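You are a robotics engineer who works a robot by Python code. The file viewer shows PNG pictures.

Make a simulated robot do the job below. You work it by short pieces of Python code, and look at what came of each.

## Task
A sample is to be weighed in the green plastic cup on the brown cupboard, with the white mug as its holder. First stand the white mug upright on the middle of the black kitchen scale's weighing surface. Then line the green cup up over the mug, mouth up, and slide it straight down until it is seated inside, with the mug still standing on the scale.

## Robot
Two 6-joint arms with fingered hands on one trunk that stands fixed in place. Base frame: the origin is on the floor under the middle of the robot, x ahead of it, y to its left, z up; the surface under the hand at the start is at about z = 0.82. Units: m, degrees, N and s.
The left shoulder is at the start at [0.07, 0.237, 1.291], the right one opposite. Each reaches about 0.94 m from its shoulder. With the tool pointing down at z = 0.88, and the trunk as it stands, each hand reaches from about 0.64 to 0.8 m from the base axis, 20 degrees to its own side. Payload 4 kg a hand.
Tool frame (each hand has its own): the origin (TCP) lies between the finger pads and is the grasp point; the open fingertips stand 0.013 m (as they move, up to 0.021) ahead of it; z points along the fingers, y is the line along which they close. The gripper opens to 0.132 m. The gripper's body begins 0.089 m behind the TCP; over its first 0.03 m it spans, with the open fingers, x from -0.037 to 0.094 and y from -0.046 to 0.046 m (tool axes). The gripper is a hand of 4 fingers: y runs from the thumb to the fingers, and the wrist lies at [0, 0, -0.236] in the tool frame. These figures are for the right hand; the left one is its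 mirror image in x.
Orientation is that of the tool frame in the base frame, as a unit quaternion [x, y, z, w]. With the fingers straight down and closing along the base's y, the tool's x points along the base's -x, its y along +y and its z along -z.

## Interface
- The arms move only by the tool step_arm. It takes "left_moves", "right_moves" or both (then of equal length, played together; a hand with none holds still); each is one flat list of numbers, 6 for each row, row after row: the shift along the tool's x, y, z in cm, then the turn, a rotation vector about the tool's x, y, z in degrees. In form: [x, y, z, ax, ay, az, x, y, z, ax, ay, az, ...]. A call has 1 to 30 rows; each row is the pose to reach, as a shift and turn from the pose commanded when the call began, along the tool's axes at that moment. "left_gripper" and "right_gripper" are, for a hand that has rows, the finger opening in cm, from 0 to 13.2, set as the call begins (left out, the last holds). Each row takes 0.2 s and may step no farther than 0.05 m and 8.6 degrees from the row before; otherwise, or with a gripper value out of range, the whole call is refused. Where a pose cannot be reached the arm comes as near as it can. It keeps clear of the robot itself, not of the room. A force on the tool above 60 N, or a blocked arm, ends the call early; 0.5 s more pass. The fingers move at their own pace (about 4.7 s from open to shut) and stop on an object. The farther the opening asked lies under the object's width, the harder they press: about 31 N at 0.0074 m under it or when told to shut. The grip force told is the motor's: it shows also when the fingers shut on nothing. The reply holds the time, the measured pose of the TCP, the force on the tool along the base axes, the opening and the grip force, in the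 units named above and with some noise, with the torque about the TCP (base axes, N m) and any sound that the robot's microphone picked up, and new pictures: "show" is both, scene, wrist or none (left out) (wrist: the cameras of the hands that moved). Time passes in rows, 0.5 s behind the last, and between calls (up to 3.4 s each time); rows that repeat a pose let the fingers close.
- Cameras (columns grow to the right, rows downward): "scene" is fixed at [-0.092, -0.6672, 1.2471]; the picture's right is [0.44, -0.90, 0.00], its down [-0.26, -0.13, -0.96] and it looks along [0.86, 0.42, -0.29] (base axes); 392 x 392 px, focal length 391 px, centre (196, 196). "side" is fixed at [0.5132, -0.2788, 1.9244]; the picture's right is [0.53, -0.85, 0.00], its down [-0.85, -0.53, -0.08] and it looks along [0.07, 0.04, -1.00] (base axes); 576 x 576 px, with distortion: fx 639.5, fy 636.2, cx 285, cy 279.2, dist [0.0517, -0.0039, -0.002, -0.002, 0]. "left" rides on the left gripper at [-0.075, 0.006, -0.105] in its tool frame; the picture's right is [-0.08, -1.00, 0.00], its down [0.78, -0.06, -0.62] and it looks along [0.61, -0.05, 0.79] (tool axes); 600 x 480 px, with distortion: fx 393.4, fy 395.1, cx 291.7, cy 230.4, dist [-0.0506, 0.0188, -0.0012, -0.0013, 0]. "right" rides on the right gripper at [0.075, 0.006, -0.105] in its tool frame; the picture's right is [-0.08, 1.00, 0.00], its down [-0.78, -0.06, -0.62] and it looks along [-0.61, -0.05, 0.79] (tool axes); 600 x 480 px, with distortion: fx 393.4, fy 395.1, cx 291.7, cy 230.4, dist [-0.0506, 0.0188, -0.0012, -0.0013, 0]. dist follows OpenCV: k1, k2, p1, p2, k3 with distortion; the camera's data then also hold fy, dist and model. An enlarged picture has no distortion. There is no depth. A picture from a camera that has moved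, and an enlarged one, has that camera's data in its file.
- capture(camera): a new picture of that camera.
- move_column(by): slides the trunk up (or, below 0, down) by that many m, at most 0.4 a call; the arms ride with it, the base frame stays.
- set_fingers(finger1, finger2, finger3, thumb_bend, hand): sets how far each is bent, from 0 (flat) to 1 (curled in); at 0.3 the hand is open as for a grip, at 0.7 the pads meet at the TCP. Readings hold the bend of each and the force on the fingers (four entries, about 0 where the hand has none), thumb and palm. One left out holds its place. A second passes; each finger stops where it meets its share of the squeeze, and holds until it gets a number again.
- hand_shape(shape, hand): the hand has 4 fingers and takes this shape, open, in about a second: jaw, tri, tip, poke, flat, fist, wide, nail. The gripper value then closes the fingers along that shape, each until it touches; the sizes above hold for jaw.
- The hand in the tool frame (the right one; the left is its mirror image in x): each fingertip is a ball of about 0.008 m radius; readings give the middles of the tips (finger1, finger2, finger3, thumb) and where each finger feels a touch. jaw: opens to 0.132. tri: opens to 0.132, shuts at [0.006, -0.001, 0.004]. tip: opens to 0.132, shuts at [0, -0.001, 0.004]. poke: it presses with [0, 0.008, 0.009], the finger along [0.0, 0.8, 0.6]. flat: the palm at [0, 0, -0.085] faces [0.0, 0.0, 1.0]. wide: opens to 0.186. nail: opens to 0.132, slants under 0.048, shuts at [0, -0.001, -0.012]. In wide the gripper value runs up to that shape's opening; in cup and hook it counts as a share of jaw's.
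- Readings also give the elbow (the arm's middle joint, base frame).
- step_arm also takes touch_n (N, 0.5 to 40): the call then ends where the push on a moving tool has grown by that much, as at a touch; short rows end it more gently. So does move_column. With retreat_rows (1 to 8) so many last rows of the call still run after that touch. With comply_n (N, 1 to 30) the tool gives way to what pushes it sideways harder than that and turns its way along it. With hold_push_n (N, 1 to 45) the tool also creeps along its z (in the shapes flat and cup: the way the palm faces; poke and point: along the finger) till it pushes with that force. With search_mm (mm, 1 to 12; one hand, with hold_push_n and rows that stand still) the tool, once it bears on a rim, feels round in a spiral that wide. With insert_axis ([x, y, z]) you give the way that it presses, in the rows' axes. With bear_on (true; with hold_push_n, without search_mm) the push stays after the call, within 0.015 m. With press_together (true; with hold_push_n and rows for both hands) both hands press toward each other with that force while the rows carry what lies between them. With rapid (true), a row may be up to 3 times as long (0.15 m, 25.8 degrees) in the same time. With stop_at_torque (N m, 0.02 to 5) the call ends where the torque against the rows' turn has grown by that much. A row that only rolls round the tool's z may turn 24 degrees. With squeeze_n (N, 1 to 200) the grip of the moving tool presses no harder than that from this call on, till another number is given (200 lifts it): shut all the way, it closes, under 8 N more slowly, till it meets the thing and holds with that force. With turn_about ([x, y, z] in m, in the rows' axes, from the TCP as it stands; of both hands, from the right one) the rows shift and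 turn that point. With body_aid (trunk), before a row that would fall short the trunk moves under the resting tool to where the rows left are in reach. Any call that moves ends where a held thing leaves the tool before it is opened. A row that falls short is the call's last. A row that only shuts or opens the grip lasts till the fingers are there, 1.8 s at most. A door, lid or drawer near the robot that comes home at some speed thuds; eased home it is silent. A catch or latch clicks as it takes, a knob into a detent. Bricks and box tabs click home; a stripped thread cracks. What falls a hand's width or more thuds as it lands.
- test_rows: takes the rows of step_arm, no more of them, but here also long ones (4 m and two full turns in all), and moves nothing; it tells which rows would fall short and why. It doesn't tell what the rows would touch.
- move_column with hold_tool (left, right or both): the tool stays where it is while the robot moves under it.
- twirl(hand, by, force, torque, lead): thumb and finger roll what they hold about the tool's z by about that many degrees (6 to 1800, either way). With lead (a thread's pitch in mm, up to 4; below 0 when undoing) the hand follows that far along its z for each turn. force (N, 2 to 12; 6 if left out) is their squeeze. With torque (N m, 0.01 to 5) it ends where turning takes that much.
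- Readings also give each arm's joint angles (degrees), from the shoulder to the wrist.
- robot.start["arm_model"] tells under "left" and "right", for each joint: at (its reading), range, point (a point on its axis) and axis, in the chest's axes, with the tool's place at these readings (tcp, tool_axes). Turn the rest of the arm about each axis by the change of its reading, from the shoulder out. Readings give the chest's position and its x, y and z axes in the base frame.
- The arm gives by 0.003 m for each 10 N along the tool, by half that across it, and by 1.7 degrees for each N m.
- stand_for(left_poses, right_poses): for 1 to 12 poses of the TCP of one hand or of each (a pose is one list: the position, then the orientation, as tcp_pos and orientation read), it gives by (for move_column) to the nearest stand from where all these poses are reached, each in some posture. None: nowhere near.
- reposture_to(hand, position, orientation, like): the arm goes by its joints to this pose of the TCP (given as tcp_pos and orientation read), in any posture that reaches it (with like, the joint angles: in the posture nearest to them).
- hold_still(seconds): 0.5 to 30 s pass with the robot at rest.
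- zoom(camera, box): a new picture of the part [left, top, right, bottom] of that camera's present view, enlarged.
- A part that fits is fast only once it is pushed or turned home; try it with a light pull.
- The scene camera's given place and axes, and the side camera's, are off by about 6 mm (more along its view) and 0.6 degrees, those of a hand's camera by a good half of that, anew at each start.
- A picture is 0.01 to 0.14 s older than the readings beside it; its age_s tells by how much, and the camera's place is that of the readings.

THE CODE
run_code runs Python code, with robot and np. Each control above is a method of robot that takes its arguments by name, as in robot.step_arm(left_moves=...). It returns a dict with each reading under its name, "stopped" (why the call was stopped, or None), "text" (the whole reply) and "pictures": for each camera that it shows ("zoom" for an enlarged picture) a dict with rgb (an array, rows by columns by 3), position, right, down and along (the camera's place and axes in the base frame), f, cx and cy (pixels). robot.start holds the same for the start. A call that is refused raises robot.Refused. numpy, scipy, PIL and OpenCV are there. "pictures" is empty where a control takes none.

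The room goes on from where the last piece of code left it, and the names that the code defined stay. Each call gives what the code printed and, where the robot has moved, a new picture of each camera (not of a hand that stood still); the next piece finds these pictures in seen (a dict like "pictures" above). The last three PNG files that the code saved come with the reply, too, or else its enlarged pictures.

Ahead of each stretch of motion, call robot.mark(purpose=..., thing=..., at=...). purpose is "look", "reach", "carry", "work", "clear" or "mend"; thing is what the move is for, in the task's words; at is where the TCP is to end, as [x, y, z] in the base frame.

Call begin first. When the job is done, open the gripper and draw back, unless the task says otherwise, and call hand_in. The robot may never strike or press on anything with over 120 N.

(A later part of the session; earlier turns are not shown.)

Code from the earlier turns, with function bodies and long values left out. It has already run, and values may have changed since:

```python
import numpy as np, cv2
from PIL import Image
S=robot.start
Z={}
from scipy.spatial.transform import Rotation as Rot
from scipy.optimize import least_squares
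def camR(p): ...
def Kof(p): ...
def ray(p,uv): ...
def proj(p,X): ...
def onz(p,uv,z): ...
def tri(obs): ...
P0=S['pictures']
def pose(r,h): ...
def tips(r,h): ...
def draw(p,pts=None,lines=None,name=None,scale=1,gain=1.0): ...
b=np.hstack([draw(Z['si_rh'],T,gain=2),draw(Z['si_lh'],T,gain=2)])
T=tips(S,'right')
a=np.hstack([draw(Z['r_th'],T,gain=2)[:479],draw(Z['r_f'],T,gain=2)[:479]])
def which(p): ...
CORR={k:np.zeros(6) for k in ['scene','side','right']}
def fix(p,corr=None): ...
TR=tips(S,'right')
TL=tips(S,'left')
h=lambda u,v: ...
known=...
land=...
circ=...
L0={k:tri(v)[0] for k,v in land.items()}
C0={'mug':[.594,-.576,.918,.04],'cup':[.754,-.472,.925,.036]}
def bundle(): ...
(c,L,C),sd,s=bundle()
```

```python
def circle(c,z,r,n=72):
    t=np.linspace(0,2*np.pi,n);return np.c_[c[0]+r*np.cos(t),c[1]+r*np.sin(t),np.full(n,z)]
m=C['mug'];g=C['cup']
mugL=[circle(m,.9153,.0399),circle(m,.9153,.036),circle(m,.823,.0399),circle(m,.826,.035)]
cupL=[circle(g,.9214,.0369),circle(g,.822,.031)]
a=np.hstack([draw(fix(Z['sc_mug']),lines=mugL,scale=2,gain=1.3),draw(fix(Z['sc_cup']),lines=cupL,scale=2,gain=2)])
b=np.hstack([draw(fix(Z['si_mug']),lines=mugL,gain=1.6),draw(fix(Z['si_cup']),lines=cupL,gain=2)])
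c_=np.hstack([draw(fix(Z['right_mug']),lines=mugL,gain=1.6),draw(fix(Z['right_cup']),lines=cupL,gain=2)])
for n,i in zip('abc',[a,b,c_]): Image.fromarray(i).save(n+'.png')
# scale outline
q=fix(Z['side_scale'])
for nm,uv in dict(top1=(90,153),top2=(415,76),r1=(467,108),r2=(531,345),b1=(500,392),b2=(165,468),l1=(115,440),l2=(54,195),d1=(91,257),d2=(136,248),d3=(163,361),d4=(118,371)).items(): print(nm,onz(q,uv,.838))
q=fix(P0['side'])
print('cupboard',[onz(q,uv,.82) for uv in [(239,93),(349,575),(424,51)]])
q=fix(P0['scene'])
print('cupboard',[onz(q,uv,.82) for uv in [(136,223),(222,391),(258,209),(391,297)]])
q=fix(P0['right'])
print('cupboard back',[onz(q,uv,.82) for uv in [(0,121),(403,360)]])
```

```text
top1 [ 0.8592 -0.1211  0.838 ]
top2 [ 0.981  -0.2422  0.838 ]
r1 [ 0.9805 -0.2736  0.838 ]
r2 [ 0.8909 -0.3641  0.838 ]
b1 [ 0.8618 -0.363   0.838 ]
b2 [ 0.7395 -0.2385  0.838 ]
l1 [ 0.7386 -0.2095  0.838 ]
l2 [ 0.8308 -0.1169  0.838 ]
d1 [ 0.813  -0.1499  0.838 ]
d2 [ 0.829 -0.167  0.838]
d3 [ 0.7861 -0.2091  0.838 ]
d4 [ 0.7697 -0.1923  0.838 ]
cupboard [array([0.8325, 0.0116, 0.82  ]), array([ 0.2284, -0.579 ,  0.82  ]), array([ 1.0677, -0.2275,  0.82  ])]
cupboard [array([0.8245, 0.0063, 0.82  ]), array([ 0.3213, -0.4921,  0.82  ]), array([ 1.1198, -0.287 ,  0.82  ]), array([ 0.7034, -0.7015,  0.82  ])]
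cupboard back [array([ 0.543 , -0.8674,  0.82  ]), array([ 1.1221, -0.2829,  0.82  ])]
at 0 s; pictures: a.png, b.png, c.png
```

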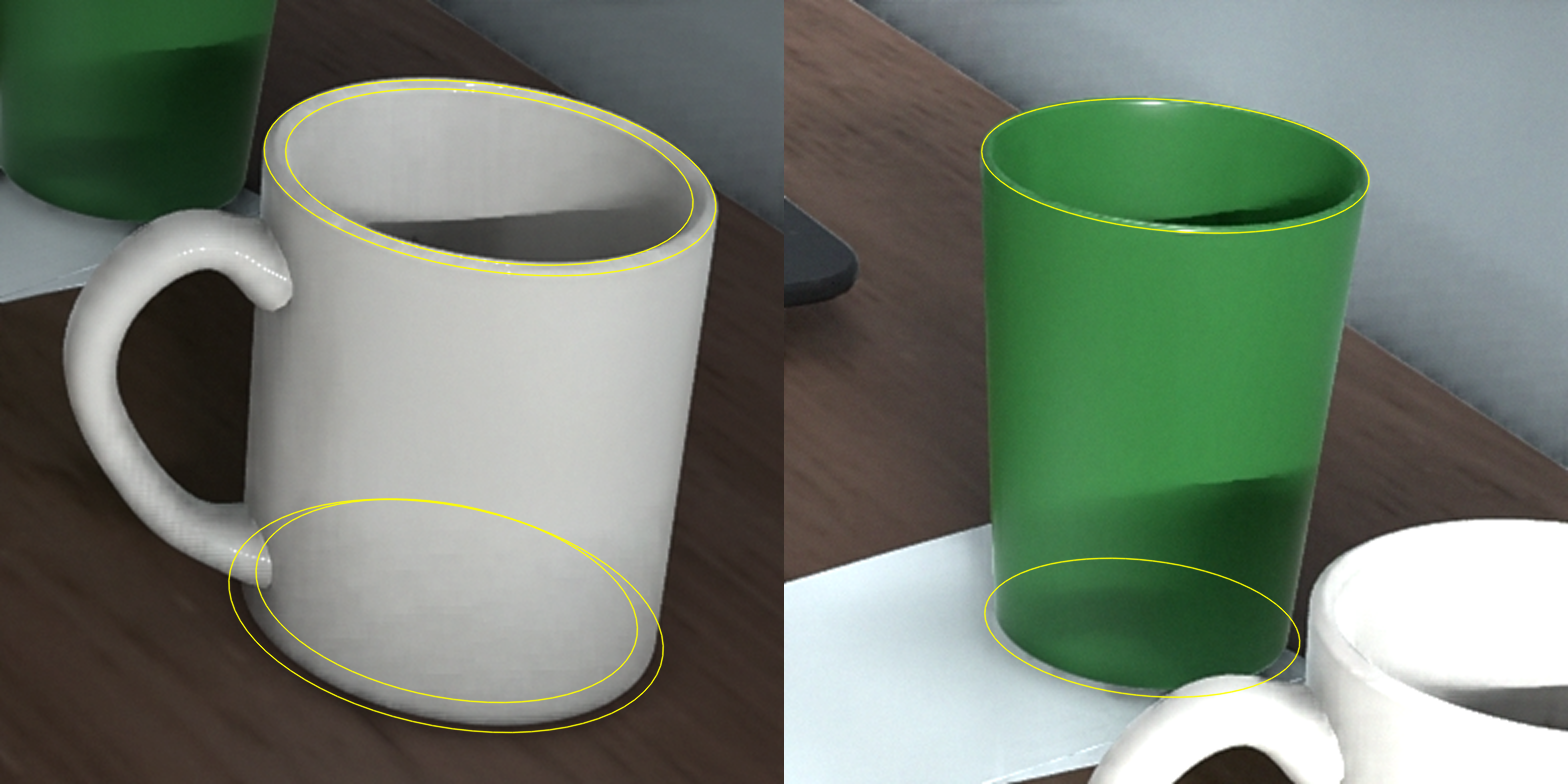

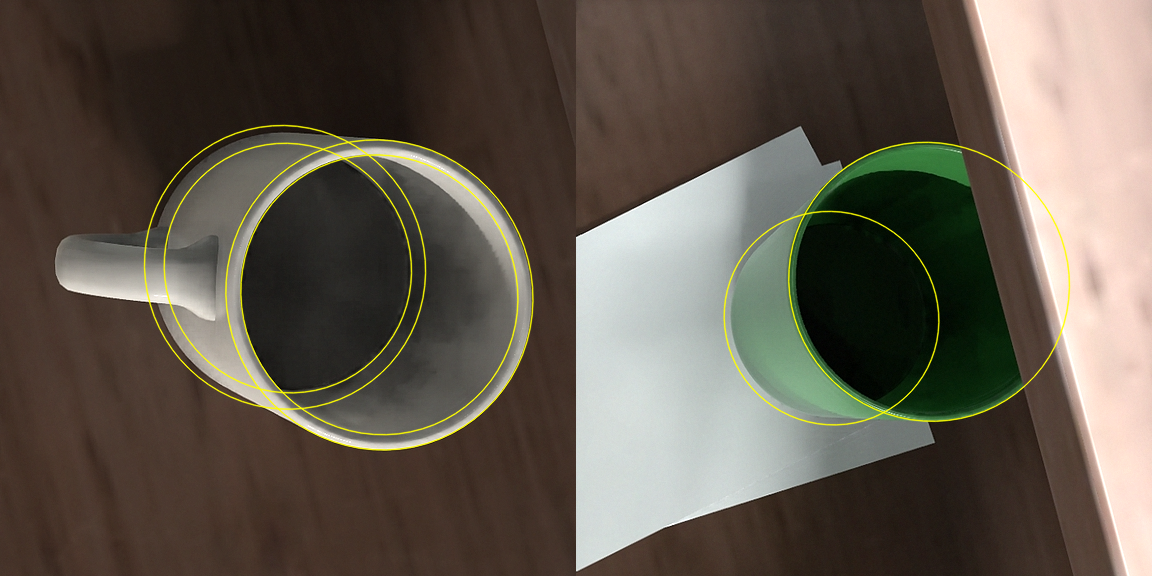

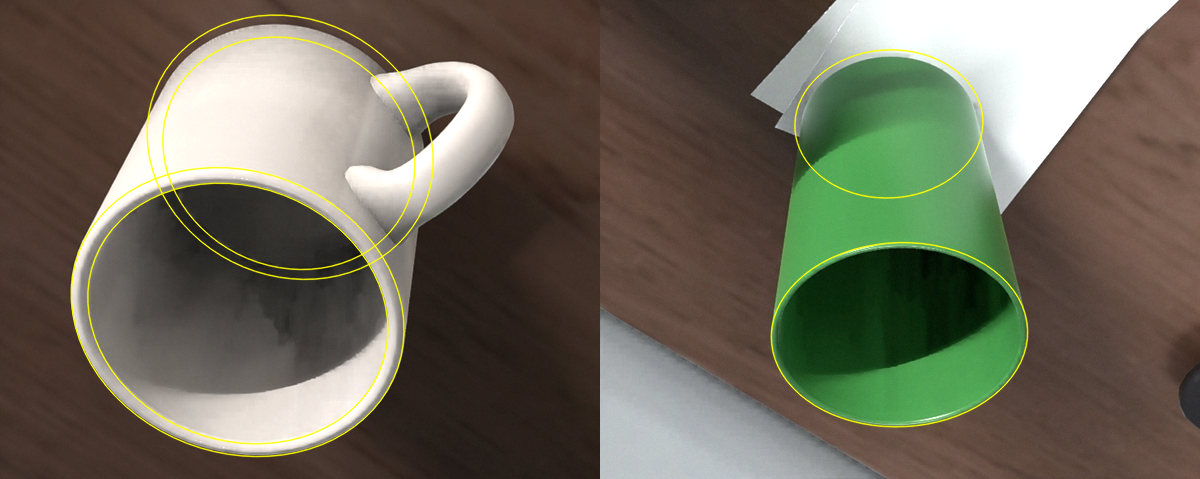

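```python
U=np.array([1,-1,0])/2**.5; W=np.array([1,1,0])/2**.5
def plane(p,a,b):
    o,v=ray(p,a);_,w=ray(p,b);n=np.cross(v,w);n/=np.linalg.norm(n);return n,n@o
sd_top=plane(fix(Z['side1']),(366,0),(521,575))
sd_bot=plane(fix(Z['side1']),(344,0),(504,575))
sc_top=plane(fix(Z['scene_shelf']),(180,49),(385,0))
sc_bot=plane(fix(Z['scene_shelf']),(180,72),(391,33))
for A,B in [(sd_top,sc_top),(sd_bot,sc_bot)]:
    for w in (0,.3,.6):
        X=np.linalg.solve(np.array([A[0],B[0],W]),[A[1],B[1],w]);print(w,X,X@U)
# handle
print('handle',tri([(fix(Z['si_mug']),(215,319)),(fix(Z['sc_mug']),h(289,295)),(fix(Z['right_mug']),(347,172))]))
for uv in [(70,268),(150,274),(215,278)]:
    X=onz(fix(Z['si_mug']),uv,.885 if uv[0]<100 else .90);d=X-m[:3];print(X,np.degrees(np.arctan2(d[1],d[0])),np.hypot(*d[:2]))
AM=S['arm_model']['right']
def fk(q,chestz=1.2907,full=False):
    R=np.eye(3);t=np.zeros(3);pts=[]
    for i in range(7):
        ax=np.array(AM['axis'][i],float);p=np.array(AM['point'][i])
        pts.append(R@p+t)
        if np.linalg.norm(ax)<.5: continue
        Ri=Rot.from_rotvec(ax/np.linalg.norm(ax)*np.radians(q[i]-AM['at'][i])).as_matrix()
        t=t+R@(p-Ri@p);R=R@Ri
    o=np.array([0,0,chestz])
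    P=R@np.array(AM['tcp'])+t+o;Rt=Rot.from_matrix(R@np.array(AM['tool_axes']).T)
    return (P,Rt,np.array(pts)+o) if full else (P,Rt)
idx=[0,1,3,4,5,6];rng=np.array(AM['range'])
def ik(P,R,q0,chestz=1.2907):
    def f(x):
        q=np.zeros(7);q[idx]=x;p,r=fk(q,chestz);return np.r_[(p-P),.2*(r*R.inv()).as_rotvec()]
    s=least_squares(f,np.clip(np.array(q0,float)[idx],rng[idx,0]+.01,rng[idx,1]-.01),bounds=(rng[idx,0],rng[idx,1]))
    q=np.zeros(7);q[idx]=s.x;return q,np.linalg.norm(s.fun)
Rdown=Rot.from_quat([0,1,0,0])
def ori(az,tilt,roll=0): return Rot.from_euler('z',az,degrees=True)*Rot.from_euler('y',-tilt,degrees=True)*Rdown*Rot.from_euler('z',roll,degrees=True)
print(ori(0,35).as_matrix())
q0=np.array(S['right_joint angles'])
SC=np.array([.866,-.247])
for nm,P,az in [('mug',[.595,-.5725,.885],-45),('mugup',[.595,-.5725,1.0],-45),('cup',[.756,-.469,.92],-20),('scale',[*SC,.903],0),('scaleup',[*SC,1.05],0)]:
  for tilt in (30,35,45):
    for seed in ([20,30,0,80,-90,70,100],[20,30,0,80,0,-70,-90]):
        q,e=ik(np.array(P),ori(az,tilt),seed);print(nm,tilt,q.round(0),round(e,4))
```

```text
0 [ 0.5375 -0.5375  1.3294] 0.7601369931792182
0.3 [ 0.7491 -0.3249  1.3292] 0.7594426338243603
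0.6 [ 0.9608 -0.1123  1.3291] 0.7587482744695019
0 [ 0.538  -0.538   1.3116] 0.7609122445328714
0.3 [ 0.7478 -0.3235  1.3114] 0.7574883551614054
0.6 [ 0.9575 -0.1089  1.3113] 0.7540644657899392
handle (array([ 0.568 , -0.5439,  0.8962]), [0.0005, 0.0002, 0.0003])
[ 0.5602 -0.5073  0.885 ] 118.21758613284894 0.07398146940810951
[ 0.5692 -0.5228  0.9   ] 117.56280315672474 0.056025326641750195
[ 0.5773 -0.5379  0.9   ] 117.33168492971559 0.03885508713582949
[[-0.8192  0.      0.5736]
 [ 0.      1.      0.    ]
 [-0.5736  0.     -0.8192]]
mug 30 [  16.   39.    0.   88. -162.   82.  133.] 0.0
mug 30 [ 16.  39.   0.  88.  18. -82. -47.] 0.0
mug 35 [  12.   40.    0.   91. -164.   78.  135.] 0.0039
mug 35 [ 12.  39.   0.  91.  14. -78. -45.] 0.0
mug 45 [   6.   43.    0.   95. -164.   68.  140.] 0.0236
mug 45 [  7.  37.   0.  95.   4. -71. -39.] 0.0
mugup 30 [  23.   45.    0.   96. -155.   96.  133.] 0.0
mugup 30 [ 23.  45.   0.  96.  25. -96. -47.] 0.0
mugup 35 [  19.   46.    0.   99. -158.   92.  136.] 0.0
mugup 35 [ 19.  46.   0.  99.  22. -92. -44.] 0.0
mugup 45 [  12.   48.    0.  105. -164.   84.  141.] 0.005
mugup 45 [ 13.  46.   0. 105.  13. -85. -40.] 0.0
cup 30 [  41.   23.    0.   64. -164.   76.   99.] 0.0119
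cup 30 [ 41.  21.   0.  63.  11. -76. -80.] 0.0
cup 35 [  37.   23.    0.   68. -164.   72.  100.] 0.0125
cup 35 [ 37.  21.   0.  68.  10. -72. -78.] 0.0
cup 45 [  30.   24.    0.   75. -164.   62.  102.] 0.0162
cup 45 [ 30.  22.   0.  75.   8. -63. -75.] 0.0
scale 30 [  73.    4.    0.    2. -164.   45.   76.] 0.0299
scale 30 [ 68.   1.   0.  14.   1. -52. -91.] 0.0
scale 35 [  72.    4.    0.    2. -164.   41.   75.] 0.028
scale 35 [ 57.   1.   0.  33.   1. -56. -91.] 0.0
scale 45 [  48.    4.    0.   45. -164.   48.   79.] 0.0273
scale 45 [ 48.   1.   0.  47.   1. -50. -91.] 0.0
scaleup 30 [  66.    6.    0.   41. -164.   77.   83.] 0.0393
scaleup 30 [ 67.   1.   0.  40.   1. -77. -91.] 0.0
scaleup 35 [  61.    6.    0.   49. -164.   75.   83.] 0.037
scaleup 35 [ 62.   1.   0.  49.   1. -76. -91.] 0.0
scaleup 45 [  53.    6.    0.   61. -164.   69.   83.] 0.033
scaleup 45 [ 53.   1.   0.  62.   1. -70. -91.] 0.0
at 0 s; pictures: none, as the robot has not moved
```

```python
for nm,P,azs in [('mug',[.595,-.5725,.885],(-30,-20,-10)),('cup',[.756,-.469,.92],(-5,5,15,25)),('scale',[*SC,.903],(15,25,35)),('scaleup',[*SC,1.06],(15,25,35))]:
  for tilt in (38,45):
    for az in azs:
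        q,e=ik(np.array(P),ori(az,tilt,180),[20,30,0,80,-140,70,-60]);print(nm,tilt,az,q.round(0),round(e,4))
```

```text
mug 38 -30 [   6.   45.    0.   93. -155.   66.  -55.] 0.0
mug 38 -20 [   4.   50.    0.   92. -146.   60.  -65.] 0.0
mug 38 -10 [   2.   53.    0.   90. -135.   55.  -78.] 0.0
mug 45 -30 [   1.   45.    0.   96. -162.   59.  -49.] 0.0
mug 45 -20 [  -1.   51.    0.   95. -151.   51.  -59.] 0.0
mug 45 -10 [  -3.   55.    0.   92. -137.   44.  -73.] 0.0
cup 38 -5 [  35.   25.    0.   69. -156.   68.  -94.] 0.0
cup 38 5 [  36.   28.    0.   66. -146.   67. -107.] 0.0
cup 38 15 [  38.   29.    0.   60. -138.   69. -121.] 0.0
cup 38 25 [  42.   30.    0.   53. -132.   71. -135.] 0.0
cup 45 -5 [  30.   27.    0.   73. -154.   60.  -93.] 0.0
cup 45 5 [  31.   29.    0.   70. -142.   59. -107.] 0.0
cup 45 15 [  34.   31.    0.   64. -132.   61. -122.] 0.0
cup 45 25 [  38.   32.    0.   56. -124.   65. -137.] 0.0
scale 38 15 [  56.    4.    0.   34. -164.   55. -113.] 0.0
scale 38 25 [  62.    6.    0.   23. -154.   54. -129.] 0.0
scale 38 35 [  68.    7.    0.   10. -146.   52. -146.] 0.0075
scale 45 15 [  50.    5.    0.   43. -160.   51. -114.] 0.0
scale 45 25 [  54.    7.    0.   35. -148.   52. -131.] 0.0
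scale 45 35 [  66.    9.    0.   10. -136.   49. -153.] 0.0006
scaleup 38 15 [  61.    5.    0.   51. -164.   76. -108.] 0.0054
scaleup 38 25 [  64.    7.    0.   45. -158.   76. -119.] 0.0
scaleup 38 35 [  68.    8.    0.   36. -152.   76. -132.] 0.0
scaleup 45 15 [  55.    5.    0.   59. -163.   71. -107.] 0.0
scaleup 45 25 [  58.    8.    0.   54. -154.   72. -119.] 0.0
scaleup 45 35 [  62.   10.    0.   45. -145.   73. -132.] 0.0
at 0 s; pictures: none, as the robot has not moved
```

```python
TILT=42
MUG=np.array([.5951,-.5725]);CUP=np.array([.7559,-.4691])
Rg=ori(-20,TILT,180);Pg=np.array([*MUG,.886])
Ppre=Pg-.06*Rg.apply([0,0,1])+[0,0,.055]
qpre,e=ik(Ppre,Rg,[10,50,0,95,-146,70,-60]);print(Ppre,qpre,e)
HP=np.array([[x,y,z] for x in(-.04,.04) for y in(-.085,.085) for z in(-.06,.013)]+[[x,y,z] for x in(-.05,.1) for y in(-.046,.046) for z in(-.089,-.16)])
def shelfd(X):
    u=X@U;du=np.maximum(0,.757-u);dz=np.maximum(0,1.31-X[...,2]);return np.hypot(du,dz)
for s_ in np.linspace(0,1,16):
    q=q0+(qpre-q0)*s_;P,R,pts=fk(q,full=True);H=P+R.apply(HP)
    a=np.array(S['right_tcp_pos']);d=(Ppre-a)/np.linalg.norm(Ppre-a);dev=np.linalg.norm((P-a)-d*((P-a)@d))
    print(round(s_,2),P,'wrist',pts[5],'shelf hand %.3f wrist %.3f minz %.3f dev %.3f'%(shelfd(H).min(),shelfd(pts[5])-.05,H[:,2].min(),dev))
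print(robot.stand_for(right_poses=[[*Pg,*Rg.as_quat()],[*SC,.904,*ori(25,TILT,180).as_quat()],[*SC,1.06,*ori(25,TILT,180).as_quat()],[*CUP,.92,*ori(10,TILT,180).as_quat()]])['text'])
```

```text
[ 0.5574 -0.5588  0.9856] [ -17.2738   85.041     0.      110.325  -137.1958   47.5571  -30.69  ] 5.535216687598968e-12
0.0 [ 0.4478 -0.4701  1.2081] wrist [ 0.4475 -0.4702  1.4444] shelf hand 0.040 wrist 0.058 minz 1.195 dev 0.000
0.07 [ 0.4576 -0.4848  1.1899] wrist [ 0.4487 -0.4772  1.4259] shelf hand 0.032 wrist 0.052 minz 1.172 dev 0.007
0.13 [ 0.4673 -0.4984  1.172 ] wrist [ 0.4493 -0.4836  1.4071] shelf hand 0.028 wrist 0.047 minz 1.150 dev 0.013
0.2 [ 0.4769 -0.5108  1.1544] wrist [ 0.4494 -0.4893  1.3881] shelf hand 0.026 wrist 0.043 minz 1.128 dev 0.018
0.27 [ 0.4862 -0.5219  1.1373] wrist [ 0.4489 -0.4943  1.369 ] shelf hand 0.028 wrist 0.040 minz 1.107 dev 0.022
0.33 [ 0.4952 -0.5318  1.1206] wrist [ 0.4479 -0.4986  1.3497] shelf hand 0.027 wrist 0.038 minz 1.087 dev 0.025
0.4 [ 0.5039 -0.5403  1.1044] wrist [ 0.4463 -0.5023  1.3304] shelf hand 0.036 wrist 0.036 minz 1.066 dev 0.027
0.47 [ 0.5122 -0.5475  1.0887] wrist [ 0.4442 -0.5052  1.3111] shelf hand 0.047 wrist 0.036 minz 1.045 dev 0.028
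0.53 [ 0.52   -0.5534  1.0736] wrist [ 0.4416 -0.5075  1.2918] shelf hand 0.057 wrist 0.038 minz 1.026 dev 0.028
0.6 [ 0.5273 -0.5579  1.0591] wrist [ 0.4384 -0.5091  1.2726] shelf hand 0.066 wrist 0.045 minz 1.007 dev 0.026
0.67 [ 0.534  -0.5612  1.0452] wrist [ 0.4347 -0.51    1.2535] shelf hand 0.076 wrist 0.055 minz 0.991 dev 0.024
0.73 [ 0.5402 -0.5631  1.032 ] wrist [ 0.4305 -0.5103  1.2345] shelf hand 0.086 wrist 0.069 minz 0.978 dev 0.021
0.8 [ 0.5456 -0.5638  1.0194] wrist [ 0.4258 -0.5098  1.2158] shelf hand 0.097 wrist 0.084 minz 0.966 dev 0.017
0.87 [ 0.5503 -0.5633  1.0074] wrist [ 0.4206 -0.5088  1.1973] shelf hand 0.109 wrist 0.101 minz 0.958 dev 0.012
0.93 [ 0.5542 -0.5616  0.9962] wrist [ 0.4149 -0.507   1.1791] shelf hand 0.123 wrist 0.118 minz 0.952 dev 0.007
1.0 [ 0.5574 -0.5588  0.9856] wrist [ 0.4088 -0.5047  1.1612] shelf hand 0.139 wrist 0.136 minz 0.949 dev 0.000
by: -0.1
at 0 s; pictures: scene, side
```

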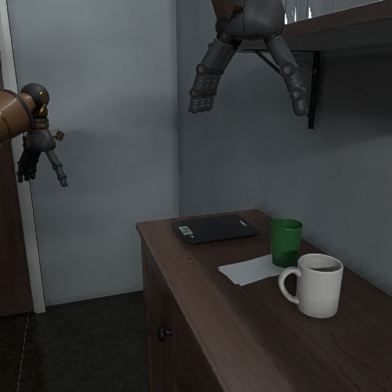

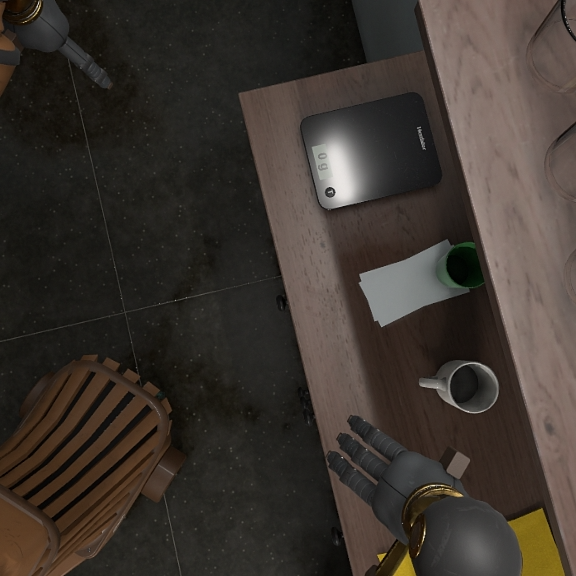

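```python
for nm,P,az,tilt in [('mug',Pg,-20,42),('mug',Pg,-27,42),('scale',[*SC,.904],25,42),('scale',[*SC,.904],20,42),('scale',[*SC,.904],20,45),('scale',[*SC,.904],0,42),('scaleup',[*SC,1.06],25,42),('cup',[*CUP,.92],10,42)]:
    R=ori(az,tilt,180)
    q,e=ik(np.array(P),R,[20,30,0,80,-140,70,-60])
    print(nm,az,tilt,q.round(0),robot.stand_for(right_poses=[[*map(float,P),*map(float,R.as_quat())]])['text'])
```

```text
mug -20 42 [   1.   50.    0.   94. -148.   55.  -62.] by: 0.0
mug -27 42 [   2.   47.    0.   95. -156.   60.  -54.] by: 0.0
scale 25 42 [  57.    7.    0.   31. -151.   53. -129.] by: -0.2
scale 20 42 [  54.    6.    0.   36. -156.   53. -121.] by: -0.2
scale 20 45 [  51.    6.    0.   40. -154.   51. -122.] by: -0.2
scale 0 42 [  51.    4.    0.   42. -164.   51. -101.] by: -0.2
scaleup 25 42 [  60.    7.    0.   50. -156.   74. -119.] by: 0.0
cup 10 42 [  34.   30.    0.   66. -139.   63. -114.] by: -0.2
at 0 s; pictures: scene, side
```

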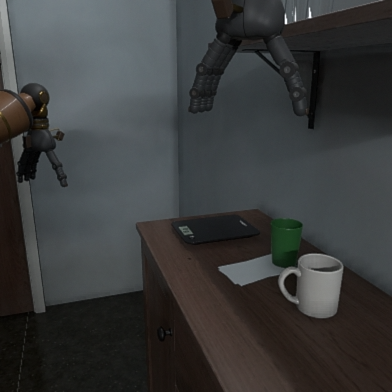

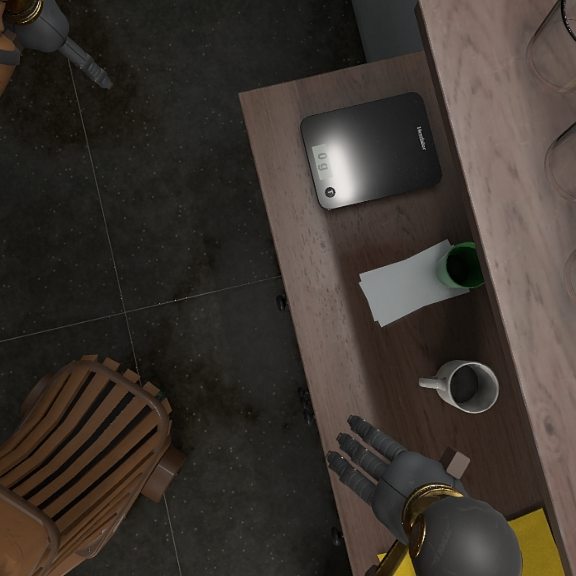

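```python
CMD=[np.array(S['right_tcp_pos']),Rot.from_quat(S['right_orientation'])]
def rows_of(poses,base=None):
    P,R=base or CMD;out=[]
    for p,r in poses:
        out+=list(100*R.inv().apply(np.array(p)-P))+list(np.degrees((R.inv()*r).as_rotvec()))
    return [round(float(v),3) for v in out]
Rg=ori(-27,TILT,180)
for last in [([*CUP,.92],ori(10,42,180)),([*SC,.904],ori(22,42,180))]:
    r=robot.test_rows(right_moves=rows_of([([.5,-.52,1.1],ori(-10,20,-90)),(Pg,Rg),([.7,-.45,1.0],ori(0,42,180)),last]))
    print(r['text'])
```

```text
right hand would fall short: row 1, 2, 3, 4 (row 1: the arm can't take that pose from this posture; short by 0.017 m and 11.0 degrees; another posture of the arm reaches the last pose; with body_aid the robot looks for a place from which the rows are in reach)
right fingertips at the last pose, as now bent (base frame): [[0.789, -0.538, 0.933], [0.772, -0.54, 0.917], [0.755, -0.543, 0.902], [0.745, -0.394, 0.918]]
right hand would fall short: row 1, 2, 3, 4 (row 1: the arm can't take that pose from this posture; short by 0.017 m and 11.0 degrees; another posture of the arm reaches the last pose; with body_aid the robot looks for a place from which the rows are in reach)
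right fingertips at the last pose, as now bent (base frame): [[0.913, -0.307, 0.917], [0.897, -0.313, 0.901], [0.881, -0.32, 0.886], [0.84, -0.176, 0.902]]
at 0 s; pictures: scene, side
```

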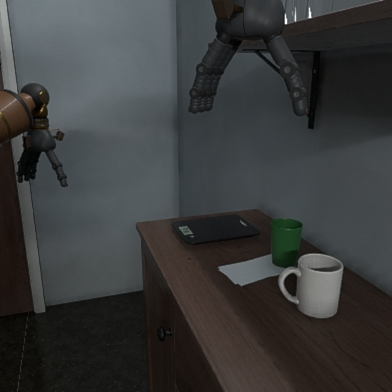

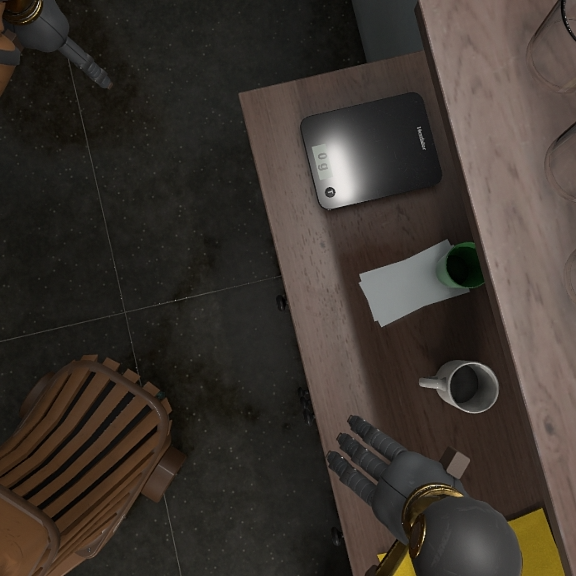

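```python
from scipy.interpolate import PchipInterpolator, CubicSpline
Rg=ori(-27,TILT,180)
Ppre=Pg-.045*Rg.apply([0,0,1])+[0,0,.05]
qpre,e=ik(Ppre,Rg,[10,50,0,95,-146,70,-60]);print(Ppre,qpre,e)
for s_ in np.linspace(0,1,16):
    q=q0+(qpre-q0)*s_;P,R,pts=fk(q,full=True);H=P+R.apply(HP)
    a=np.array(S['right_tcp_pos']);d=(Ppre-a)/np.linalg.norm(Ppre-a);dev=np.linalg.norm((P-a)-d*((P-a)@d))
    print(round(s_,2),P,'wrist',pts[5],'shelf hand %.3f wrist %.3f minz %.3f dev %.3f'%(shelfd(H).min(),shelfd(pts[5])-.05,H[:,2].min(),dev))
def bez(ctrl,n,ease=True):
    # control rows: x,y,z,az,tilt ; evenly spaced by arc length with soft ends
    from scipy.interpolate import BSpline
    c=np.array(ctrl,float);k=min(3,len(c)-1)
    t=np.r_[[0]*k,np.linspace(0,1,len(c)-k+1),[1]*k];sp=BSpline(t,c,k)
    tt=np.linspace(0,1,600);X=sp(tt);ds=np.linalg.norm(np.diff(X,axis=0)*[1,1,1,.003,.003],axis=1);sarc=np.r_[0,np.cumsum(ds)]
    f=np.arange(1,n+1)/n
    if ease: f=.3*f+.7*(.5-.5*np.cos(np.pi*f))
    Y=sp(np.interp(f*sarc[-1],sarc,tt))
    return [(y[:3],ori(y[3],y[4],180)) for y in Y]
def check(poses,q,chestz=1.2907):
    for p,r in poses:
        q,e=ik(p,r,q,chestz);_,_,pts=fk(q,chestz,True)
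        print(p,q.round(0),'e %.4f shelf %.3f cupd %.3f'%(e,shelfd(pts[5])-.05,np.linalg.norm(p[:2]-CUP)))
    return q
carry=bez([[*Pg,-27,42],[*MUG,.96,-27,42],[.63,-.51,1.02,-20,42],[.72,-.35,1.03,5,42],[.84,-.26,1.0,22,42],[*SC,.97,22,42],[*SC,.92,22,42]],18)
check(carry,qpre)
```

```text
[ 0.5683 -0.5588  0.9694] [  -3.1674   63.2946    0.      108.3817 -146.8349   65.3245  -41.0942] 9.209207022486863e-09
0.0 [ 0.4478 -0.4701  1.2081] wrist [ 0.4475 -0.4702  1.4444] shelf hand 0.040 wrist 0.058 minz 1.195 dev 0.000
0.07 [ 0.4553 -0.4873  1.1903] wrist [ 0.4462 -0.4819  1.4263] shelf hand 0.031 wrist 0.051 minz 1.173 dev 0.010
0.13 [ 0.4631 -0.503   1.1722] wrist [ 0.4449 -0.4922  1.4075] shelf hand 0.026 wrist 0.044 minz 1.151 dev 0.019
0.2 [ 0.4712 -0.517   1.154 ] wrist [ 0.4435 -0.5011  1.3881] shelf hand 0.024 wrist 0.039 minz 1.128 dev 0.026
0.27 [ 0.4796 -0.5292  1.1357] wrist [ 0.4421 -0.5084  1.3681] shelf hand 0.025 wrist 0.035 minz 1.106 dev 0.031
0.33 [ 0.4883 -0.5398  1.1176] wrist [ 0.4407 -0.5142  1.3476] shelf hand 0.030 wrist 0.032 minz 1.084 dev 0.035
0.4 [ 0.497  -0.5487  1.0998] wrist [ 0.4393 -0.5184  1.3269] shelf hand 0.043 wrist 0.030 minz 1.064 dev 0.037
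0.47 [ 0.5058 -0.5559  1.0823] wrist [ 0.4378 -0.5211  1.3059] shelf hand 0.055 wrist 0.029 minz 1.041 dev 0.038
0.53 [ 0.5146 -0.5614  1.0654] wrist [ 0.4364 -0.5222  1.2849] shelf hand 0.067 wrist 0.033 minz 1.019 dev 0.037
0.6 [ 0.5232 -0.5654  1.0491] wrist [ 0.4351 -0.5217  1.2639] shelf hand 0.078 wrist 0.043 minz 0.998 dev 0.035
0.67 [ 0.5317 -0.5678  1.0335] wrist [ 0.4337 -0.5197  1.2431] shelf hand 0.088 wrist 0.056 minz 0.980 dev 0.032
0.73 [ 0.5398 -0.5687  1.0187] wrist [ 0.4324 -0.5161  1.2225] shelf hand 0.099 wrist 0.073 minz 0.965 dev 0.027
0.8 [ 0.5476 -0.5682  1.0049] wrist [ 0.4311 -0.511   1.2023] shelf hand 0.111 wrist 0.091 minz 0.952 dev 0.022
0.87 [ 0.555  -0.5663  0.992 ] wrist [ 0.4298 -0.5044  1.1826] shelf hand 0.124 wrist 0.110 minz 0.942 dev 0.015
0.93 [ 0.5619 -0.5632  0.9802] wrist [ 0.4286 -0.4964  1.1635] shelf hand 0.139 wrist 0.129 minz 0.936 dev 0.008
1.0 [ 0.5683 -0.5588  0.9694] wrist [ 0.4274 -0.487   1.1451] shelf hand 0.155 wrist 0.148 minz 0.933 dev 0.000
[ 0.5953 -0.5722  0.8989] [   3.   48.    0.   96. -155.   61.  -54.] e 0.0000 shelf 0.199 cupd 0.191
[ 0.5964 -0.5703  0.9178] [   3.   50.    0.   98. -153.   63.  -53.] e 0.0000 shelf 0.182 cupd 0.189
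[ 0.5995 -0.5646  0.9417] [   5.   52.    0.  100. -151.   66.  -53.] e 0.0000 shelf 0.160 cupd 0.183
[ 0.6067 -0.5517  0.9676] [   7.   52.    0.  102. -150.   70.  -54.] e 0.0000 shelf 0.138 cupd 0.171
[ 0.6191 -0.5297  0.9902] [  11.   49.    0.  104. -150.   74.  -58.] e 0.0000 shelf 0.120 cupd 0.150
[ 0.6355 -0.5004  1.0061] [  16.   45.    0.  104. -151.   78.  -64.] e 0.0000 shelf 0.109 cupd 0.124
[ 0.6543 -0.4671  1.0164] [  20.   39.    0.  103. -152.   81.  -70.] e 0.0000 shelf 0.103 cupd 0.102
[ 0.6752 -0.432   1.0223] [  24.   33.    0.  102. -153.   83.  -77.] e 0.0000 shelf 0.100 cupd 0.089
[ 0.6984 -0.3967  1.0245] [  28.   27.    0.   99. -155.   84.  -84.] e 0.0000 shelf 0.098 cupd 0.092
[ 0.7239 -0.363   1.0234] [  32.   22.    0.   94. -156.   83.  -91.] e 0.0000 shelf 0.095 cupd 0.111
[ 0.7519 -0.3326  1.0197] [  36.   17.    0.   88. -157.   82.  -98.] e 0.0000 shelf 0.092 cupd 0.137
[ 0.781  -0.3062  1.0133] [  40.   14.    0.   80. -157.   79. -104.] e 0.0000 shelf 0.090 cupd 0.165
[ 0.8095 -0.2839  1.0045] [  44.   11.    0.   71. -157.   76. -110.] e 0.0000 shelf 0.092 cupd 0.193
[ 0.8355 -0.2656  0.9928] [  49.    9.    0.   61. -157.   71. -114.] e 0.0000 shelf 0.098 cupd 0.219
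[ 0.8552 -0.2531  0.9745] [  52.    7.    0.   51. -157.   66. -118.] e 0.0000 shelf 0.114 cupd 0.238
[ 0.8635 -0.2483  0.9517] [  54.    7.    0.   45. -156.   61. -120.] e 0.0000 shelf 0.135 cupd 0.246
[ 0.8657 -0.2472  0.9329] [  54.    6.    0.   41. -156.   58. -122.] e 0.0000 shelf 0.154 cupd 0.248
[ 0.866 -0.247  0.92 ] [  55.    6.    0.   38. -155.   56. -123.] e 0.0000 shelf 0.167 cupd 0.248
at 0 s; pictures: none, as the robot has not moved
```

```python
def show(r,keys=('time_s','stopped','right_tcp_pos','right_wrist_force','right_wrist_torque','right_grip_width','right_gripper_force','right_bend','right_finger forces','right_fingertips','right_joint angles','chest position')):
    for k in keys: print(k,r.get(k))
    P,R=pose(r,'right');print('pos err mm',1000*(P-CMD[0]),'rot err deg',np.degrees((R*CMD[1].inv()).as_rotvec()))
    print([l for l in r['text'].splitlines() if not l.startswith(('left_','chest','trunk')) and l.split(':')[0] not in keys])
fl=lambda v:[float(x) for x in v]
robot.mark(purpose='reach',thing='white mug',at=fl(Pg))
r=robot.reposture_to(hand='right',position=fl(Ppre),orientation=fl(Rg.as_quat()),like=fl(qpre))
CMD[:]=[Ppre.copy(),Rg]
show(r)
```

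```text
time_s 4.4
stopped None
right_tcp_pos [0.5683, -0.559, 0.9688]
right_wrist_force [-0.1, 0.3, 0.3]
right_wrist_torque [-0.04, -0.03, -0.01]
right_grip_width 0.1319
right_gripper_force 0.1
right_bend [0.3, 0.3, 0.3, 0.3]
right_finger forces [0.1, 0.0, 0.0, 0.1, 0.0, 0.1]
right_fingertips [[0.0234, 0.0744, 0.0048], [0.0002, 0.0733, 0.0051], [-0.0227, 0.0732, 0.0048], [0.0008, -0.0754, 0.0036]]
right_joint angles [-3.0, 63.3, 0.0, 108.4, -146.7, 65.5, -41.3]
chest position [0.0006, -0.0014, 1.2904]
pos err mm [ 0.029  -0.1701 -0.6415] rot err deg [ 0.0056  0.1691 -0.0285]
['right_orientation: [0.908, -0.218, 0.347, 0.084]', 'right_shape: jaw', 'right_elbow: [0.0916, -0.5585, 1.1245]']
at 4 s; pictures: scene, right, side
```

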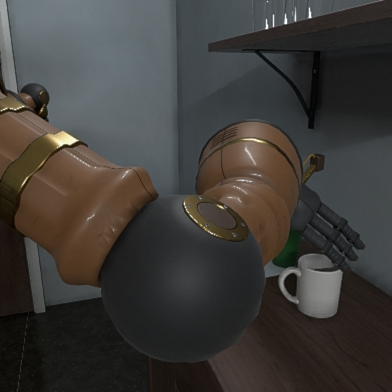

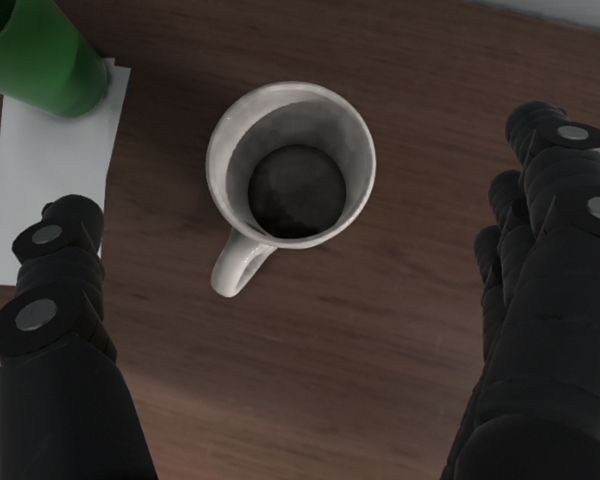

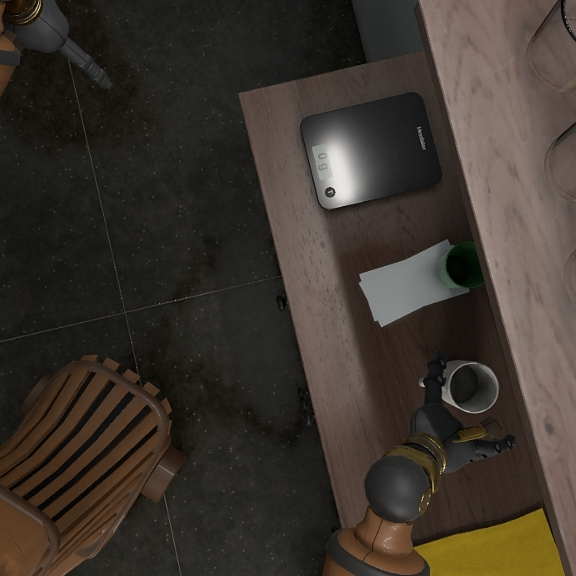

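```python
R1=r;P1=dict(seen)
Z['r_mug2']=robot.zoom(camera='right',box=[172,70,412,262])['pictures']['zoom']
Z['r_pap2']=robot.zoom(camera='right',box=[0,10,160,138])['pictures']['zoom']
mugL=[circle(m,.9153,.0399),circle(m,.9153,.036),circle(m,.828,.0335)]
a=draw(fix(Z['r_mug2']),lines=mugL,scale=2,gain=1.5,name='a.png')
b=draw(fix(Z['r_pap2']),pts=[L['pc']],lines=[circle(g,.822,.0288)],gain=1.5,name='b.png')
Z['si_rh2']=robot.zoom(camera='side',box=[405,340,525,460])['pictures']['zoom']
Z['sc_rh2']=robot.zoom(camera='scene',box=[300,220,370,290])['pictures']['zoom']
T=tips(r,'right')
Image.fromarray(np.hstack([draw(fix(Z['si_rh2']),T,gain=3),cv2.resize(draw(fix(Z['sc_rh2']),T,gain=2),(576,576))])).save('c.png')
```

```text
at 4 s; pictures: a.png, b.png, c.png
```

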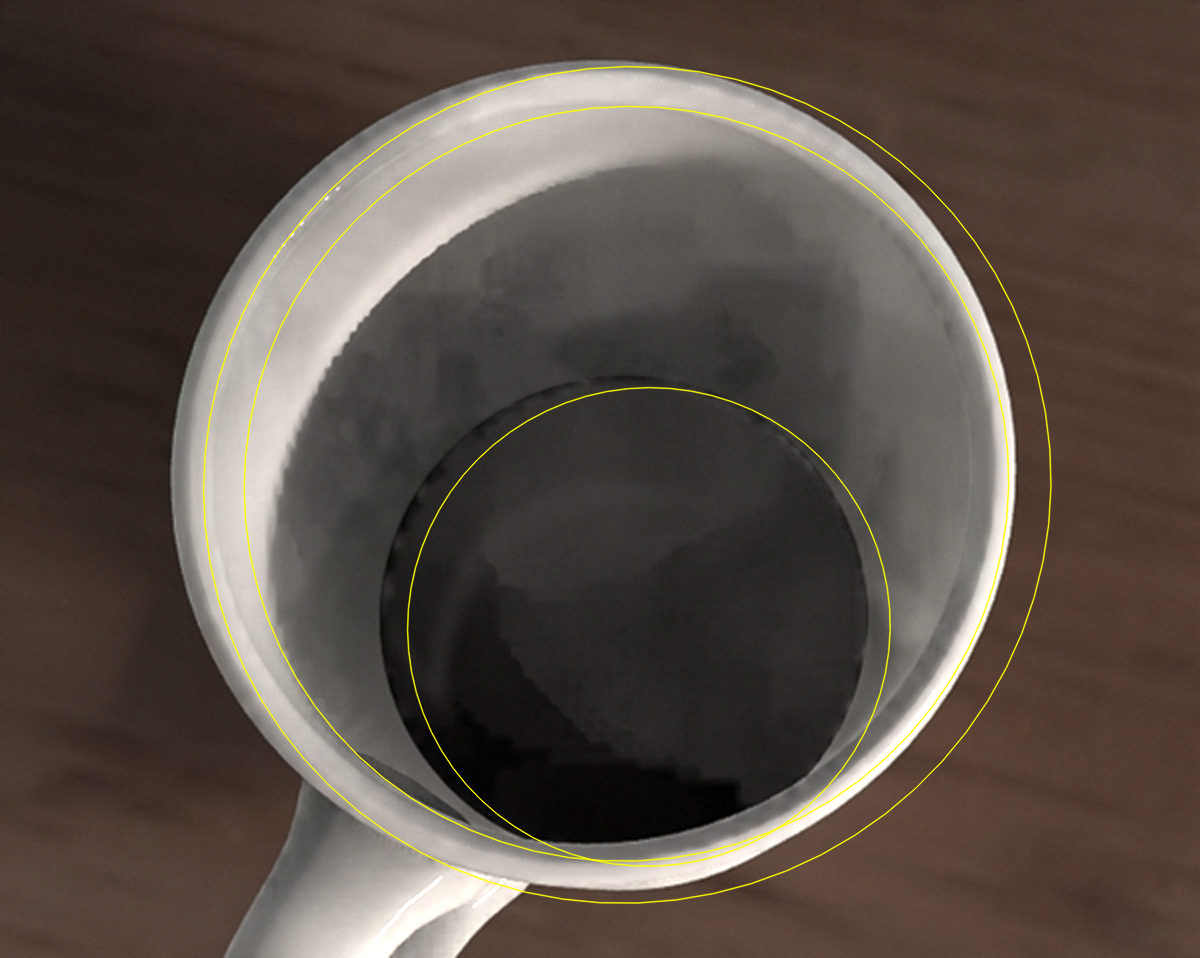

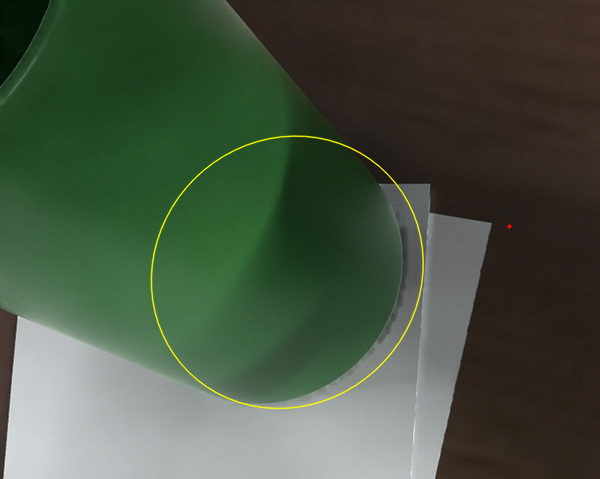

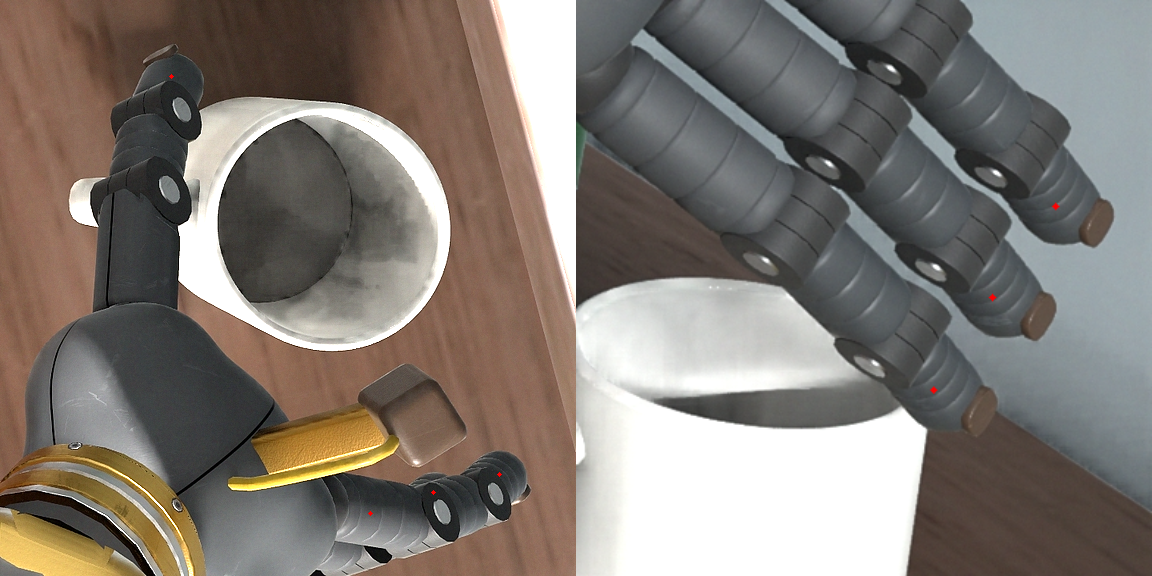

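```python
circ['mug'].append((Z['r_mug2'],[h(171,480),h(598,60),h(1016,470),h(600,889)]))
land['pc'].append((Z['r_pap2'],(491,223)))
land['pe']=[(Z['r_pap2'],(430,184)),(Z['right_cup'],(175,127))]
T=tips(R1,'right');k_=392/576
known+=[(Z['si_rh2'],(171,82),T[3],.001),(Z['si_rh2'],(500,478),T[0],.001),
(Z['sc_rh2'],((1066-576)*k_,211*k_),T[0],.001),(Z['sc_rh2'],((1008-576)*k_,304*k_),T[1],.001),(Z['sc_rh2'],((948-576)*k_,397*k_),T[2],.001)]
(c,L,C),sd,s=bundle();CORR.update(c)
print(s.cost*2,len(s.fun))
for k in c: print(k,c[k][:3],np.degrees(c[k][3:]))
print(L,C,sd[2])
m=C['mug'];g=C['cup']
def fitcirc(p,uvs,z):
    X=np.array([onz(p,uv,z)[:2] for uv in uvs]);A=np.c_[2*X,np.ones(len(X))];s=np.linalg.lstsq(A,(X**2).sum(1),rcond=None)[0];return s[:2],np.sqrt(s[2]+s[:2]@s[:2])
for k in circ:
    for p,uvs in circ[k]: print(k,which(p),fitcirc(fix(p),uvs,C[k][2]))
for i in range(3):
    p=robot.capture(camera='right')['pictures']['right'];print(p['position'],p['along'])
print(Z['r_mug2']['position'],Z['r_mug2']['along'])
```

```text
30.659278645072522 169
scene [-0.0073  0.0025  0.0018] [-0.0083 -0.4043 -0.0226]
side [0.0035 0.0017 0.0033] [ 0.4236 -0.1471  0.2129]
right [-0.0008 -0.0011  0.002 ] [ 0.0794  0.0514 -0.3331]
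{'T': array([ 0.7609, -0.2173,  0.8399]), 'logo': array([ 0.9238, -0.3021,  0.8386]), 'pa': array([ 0.6098, -0.4138,  0.8215]), 'pb': array([ 0.6121, -0.399 ,  0.821 ]), 'pc': array([ 0.7415, -0.5115,  0.8212]), 'pd': array([ 0.6683, -0.3339,  0.8212]), 'pe': array([ 0.754 , -0.5047,  0.823 ])} {'mug': array([ 0.5963, -0.5708,  0.9158,  0.0397]), 'cup': array([ 0.7564, -0.4675,  0.9219,  0.0368])} {'mug': array([0.0005, 0.0004, 0.0008, 0.0002]), 'cup': array([0.0008, 0.0005, 0.001 , 0.0003])}
mug side (array([ 0.5963, -0.5712]), np.float64(0.03952278566247761))
mug right (array([ 0.5956, -0.5706]), np.float64(0.039816087605242176))
mug scene (array([ 0.5968, -0.5706]), np.float64(0.04017085252023144))
mug right (array([ 0.5966, -0.5706]), np.float64(0.03945541289478337))
cup side (array([ 0.7565, -0.4678]), np.float64(0.03684038176395037))
cup right (array([ 0.7566, -0.4675]), np.float64(0.03672449720922059))
cup scene (array([ 0.7561, -0.4673]), np.float64(0.03708213620607785))
[ 0.553  -0.5577  1.097 ] [ 0.0817  0.011  -0.9966]
[ 0.553  -0.5577  1.097 ] [ 0.0817  0.011  -0.9966]
[ 0.553  -0.5577  1.097 ] [ 0.0817  0.011  -0.9966]
[ 0.553  -0.5577  1.097 ] [ 0.0817  0.011  -0.9966]
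at 4 s; pictures: none, as the robot has not moved
```

```python
MUG=np.array([.5965,-.5707]);CUP=g[:2].copy()
def go(poses,**kw):
    r=robot.step_arm(right_moves=rows_of(poses),**kw)
    if r['stopped'] is None: CMD[:]=[np.array(poses[-1][0],float),poses[-1][1]]
    else: CMD[:]=[np.array(r['right_tcp_pos']),poses[-1][1]]
    return r
Pg=np.array([*MUG,.884])-.012*Rg.apply([0,0,1])
path=bez([[*Ppre,-27,42],[*(Pg+[-.006,.003,.03]),-27,42],[*Pg,-27,42]],6)
print(robot.test_rows(right_moves=rows_of(path))['text'])
robot.mark(purpose='reach',thing='white mug',at=fl(Pg))
r=go(path,right_gripper=10.0);show(r)
if r['stopped'] is None and np.linalg.norm(r['right_wrist_force'])<3:
    r=go([(Pg,Rg)],right_gripper=6.5,squeeze_n=20);show(r)
```

```text
every row is in reach
right fingertips at the last pose, as now bent (base frame): [[0.574, -0.642, 0.905], [0.559, -0.635, 0.889], [0.543, -0.627, 0.874], [0.626, -0.501, 0.89]]
time_s 6.2
stopped None
right_tcp_pos [0.5899, -0.5663, 0.8924]
right_wrist_force [-0.2, 0.8, -0.4]
right_wrist_torque [-0.01, 0.03, -0.02]
right_grip_width 0.1
right_gripper_force 0.1
right_bend [0.4, 0.4, 0.4, 0.4]
right_finger forces [0.0, 0.1, 0.0, 0.1, 0.0, 0.0]
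right_fingertips [[0.0233, 0.0573, 0.0063], [0.0002, 0.0572, 0.0059], [-0.0223, 0.0573, 0.006], [-0.0007, -0.0592, 0.0042]]
right_joint angles [1.6, 48.0, 0.0, 97.2, -155.6, 61.5, -52.8]
chest position [0.001, -0.0011, 1.2904]
pos err mm [ 0.5544  0.7547 -0.5177] rot err deg [ 0.0056  0.1691 -0.0285]
['right_orientation: [0.908, -0.218, 0.347, 0.084]', 'right_shape: jaw', 'right_elbow: [0.1051, -0.5021, 1.0525]', "right joints allow a turn about the tool's z of: [220.0, -120.0]"]
time_s 7.8
stopped None
right_tcp_pos [0.5911, -0.5686, 0.8918]
right_wrist_force [-0.9, -0.6, 0.2]
right_wrist_torque [0.04, 0.05, 0.04]
right_grip_width 0.0692
right_gripper_force 18.9
right_bend [0.5, 0.49, 0.52, 0.48]
right_finger forces [7.5, 6.8, 5.2, 0.0, 19.1, 0.0]
right_fingertips [[0.0233, 0.0406, 0.0046], [-0.0004, 0.043, 0.0049], [-0.023, 0.0377, 0.0052], [0.0, -0.0461, 0.0042]]
right_joint angles [1.4, 48.4, 0.0, 97.2, -155.4, 61.3, -52.6]
chest position [0.0003, 0.0001, 1.2906]
pos err mm [ 1.7544 -1.5453 -1.1177] rot err deg [ 0.0056  0.1691 -0.0285]
['right_orientation: [0.908, -0.218, 0.347, 0.084]', 'right_mean force: [-0.37, -0.3, 0.0]', 'right_shape: jaw', 'right_touch: [[0.0218, 0.0365, 0.0044], [0.0008, 0.0381, 0.0056], [-0.0195, 0.0329, 0.007], [0.0018, -0.0404, 0.0049]]', 'right_elbow: [0.1071, -0.5063, 1.0542]', "right joints allow a turn about the tool's z of: [220.0, -120.0]"]
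at 8 s; pictures: scene, right, side
```

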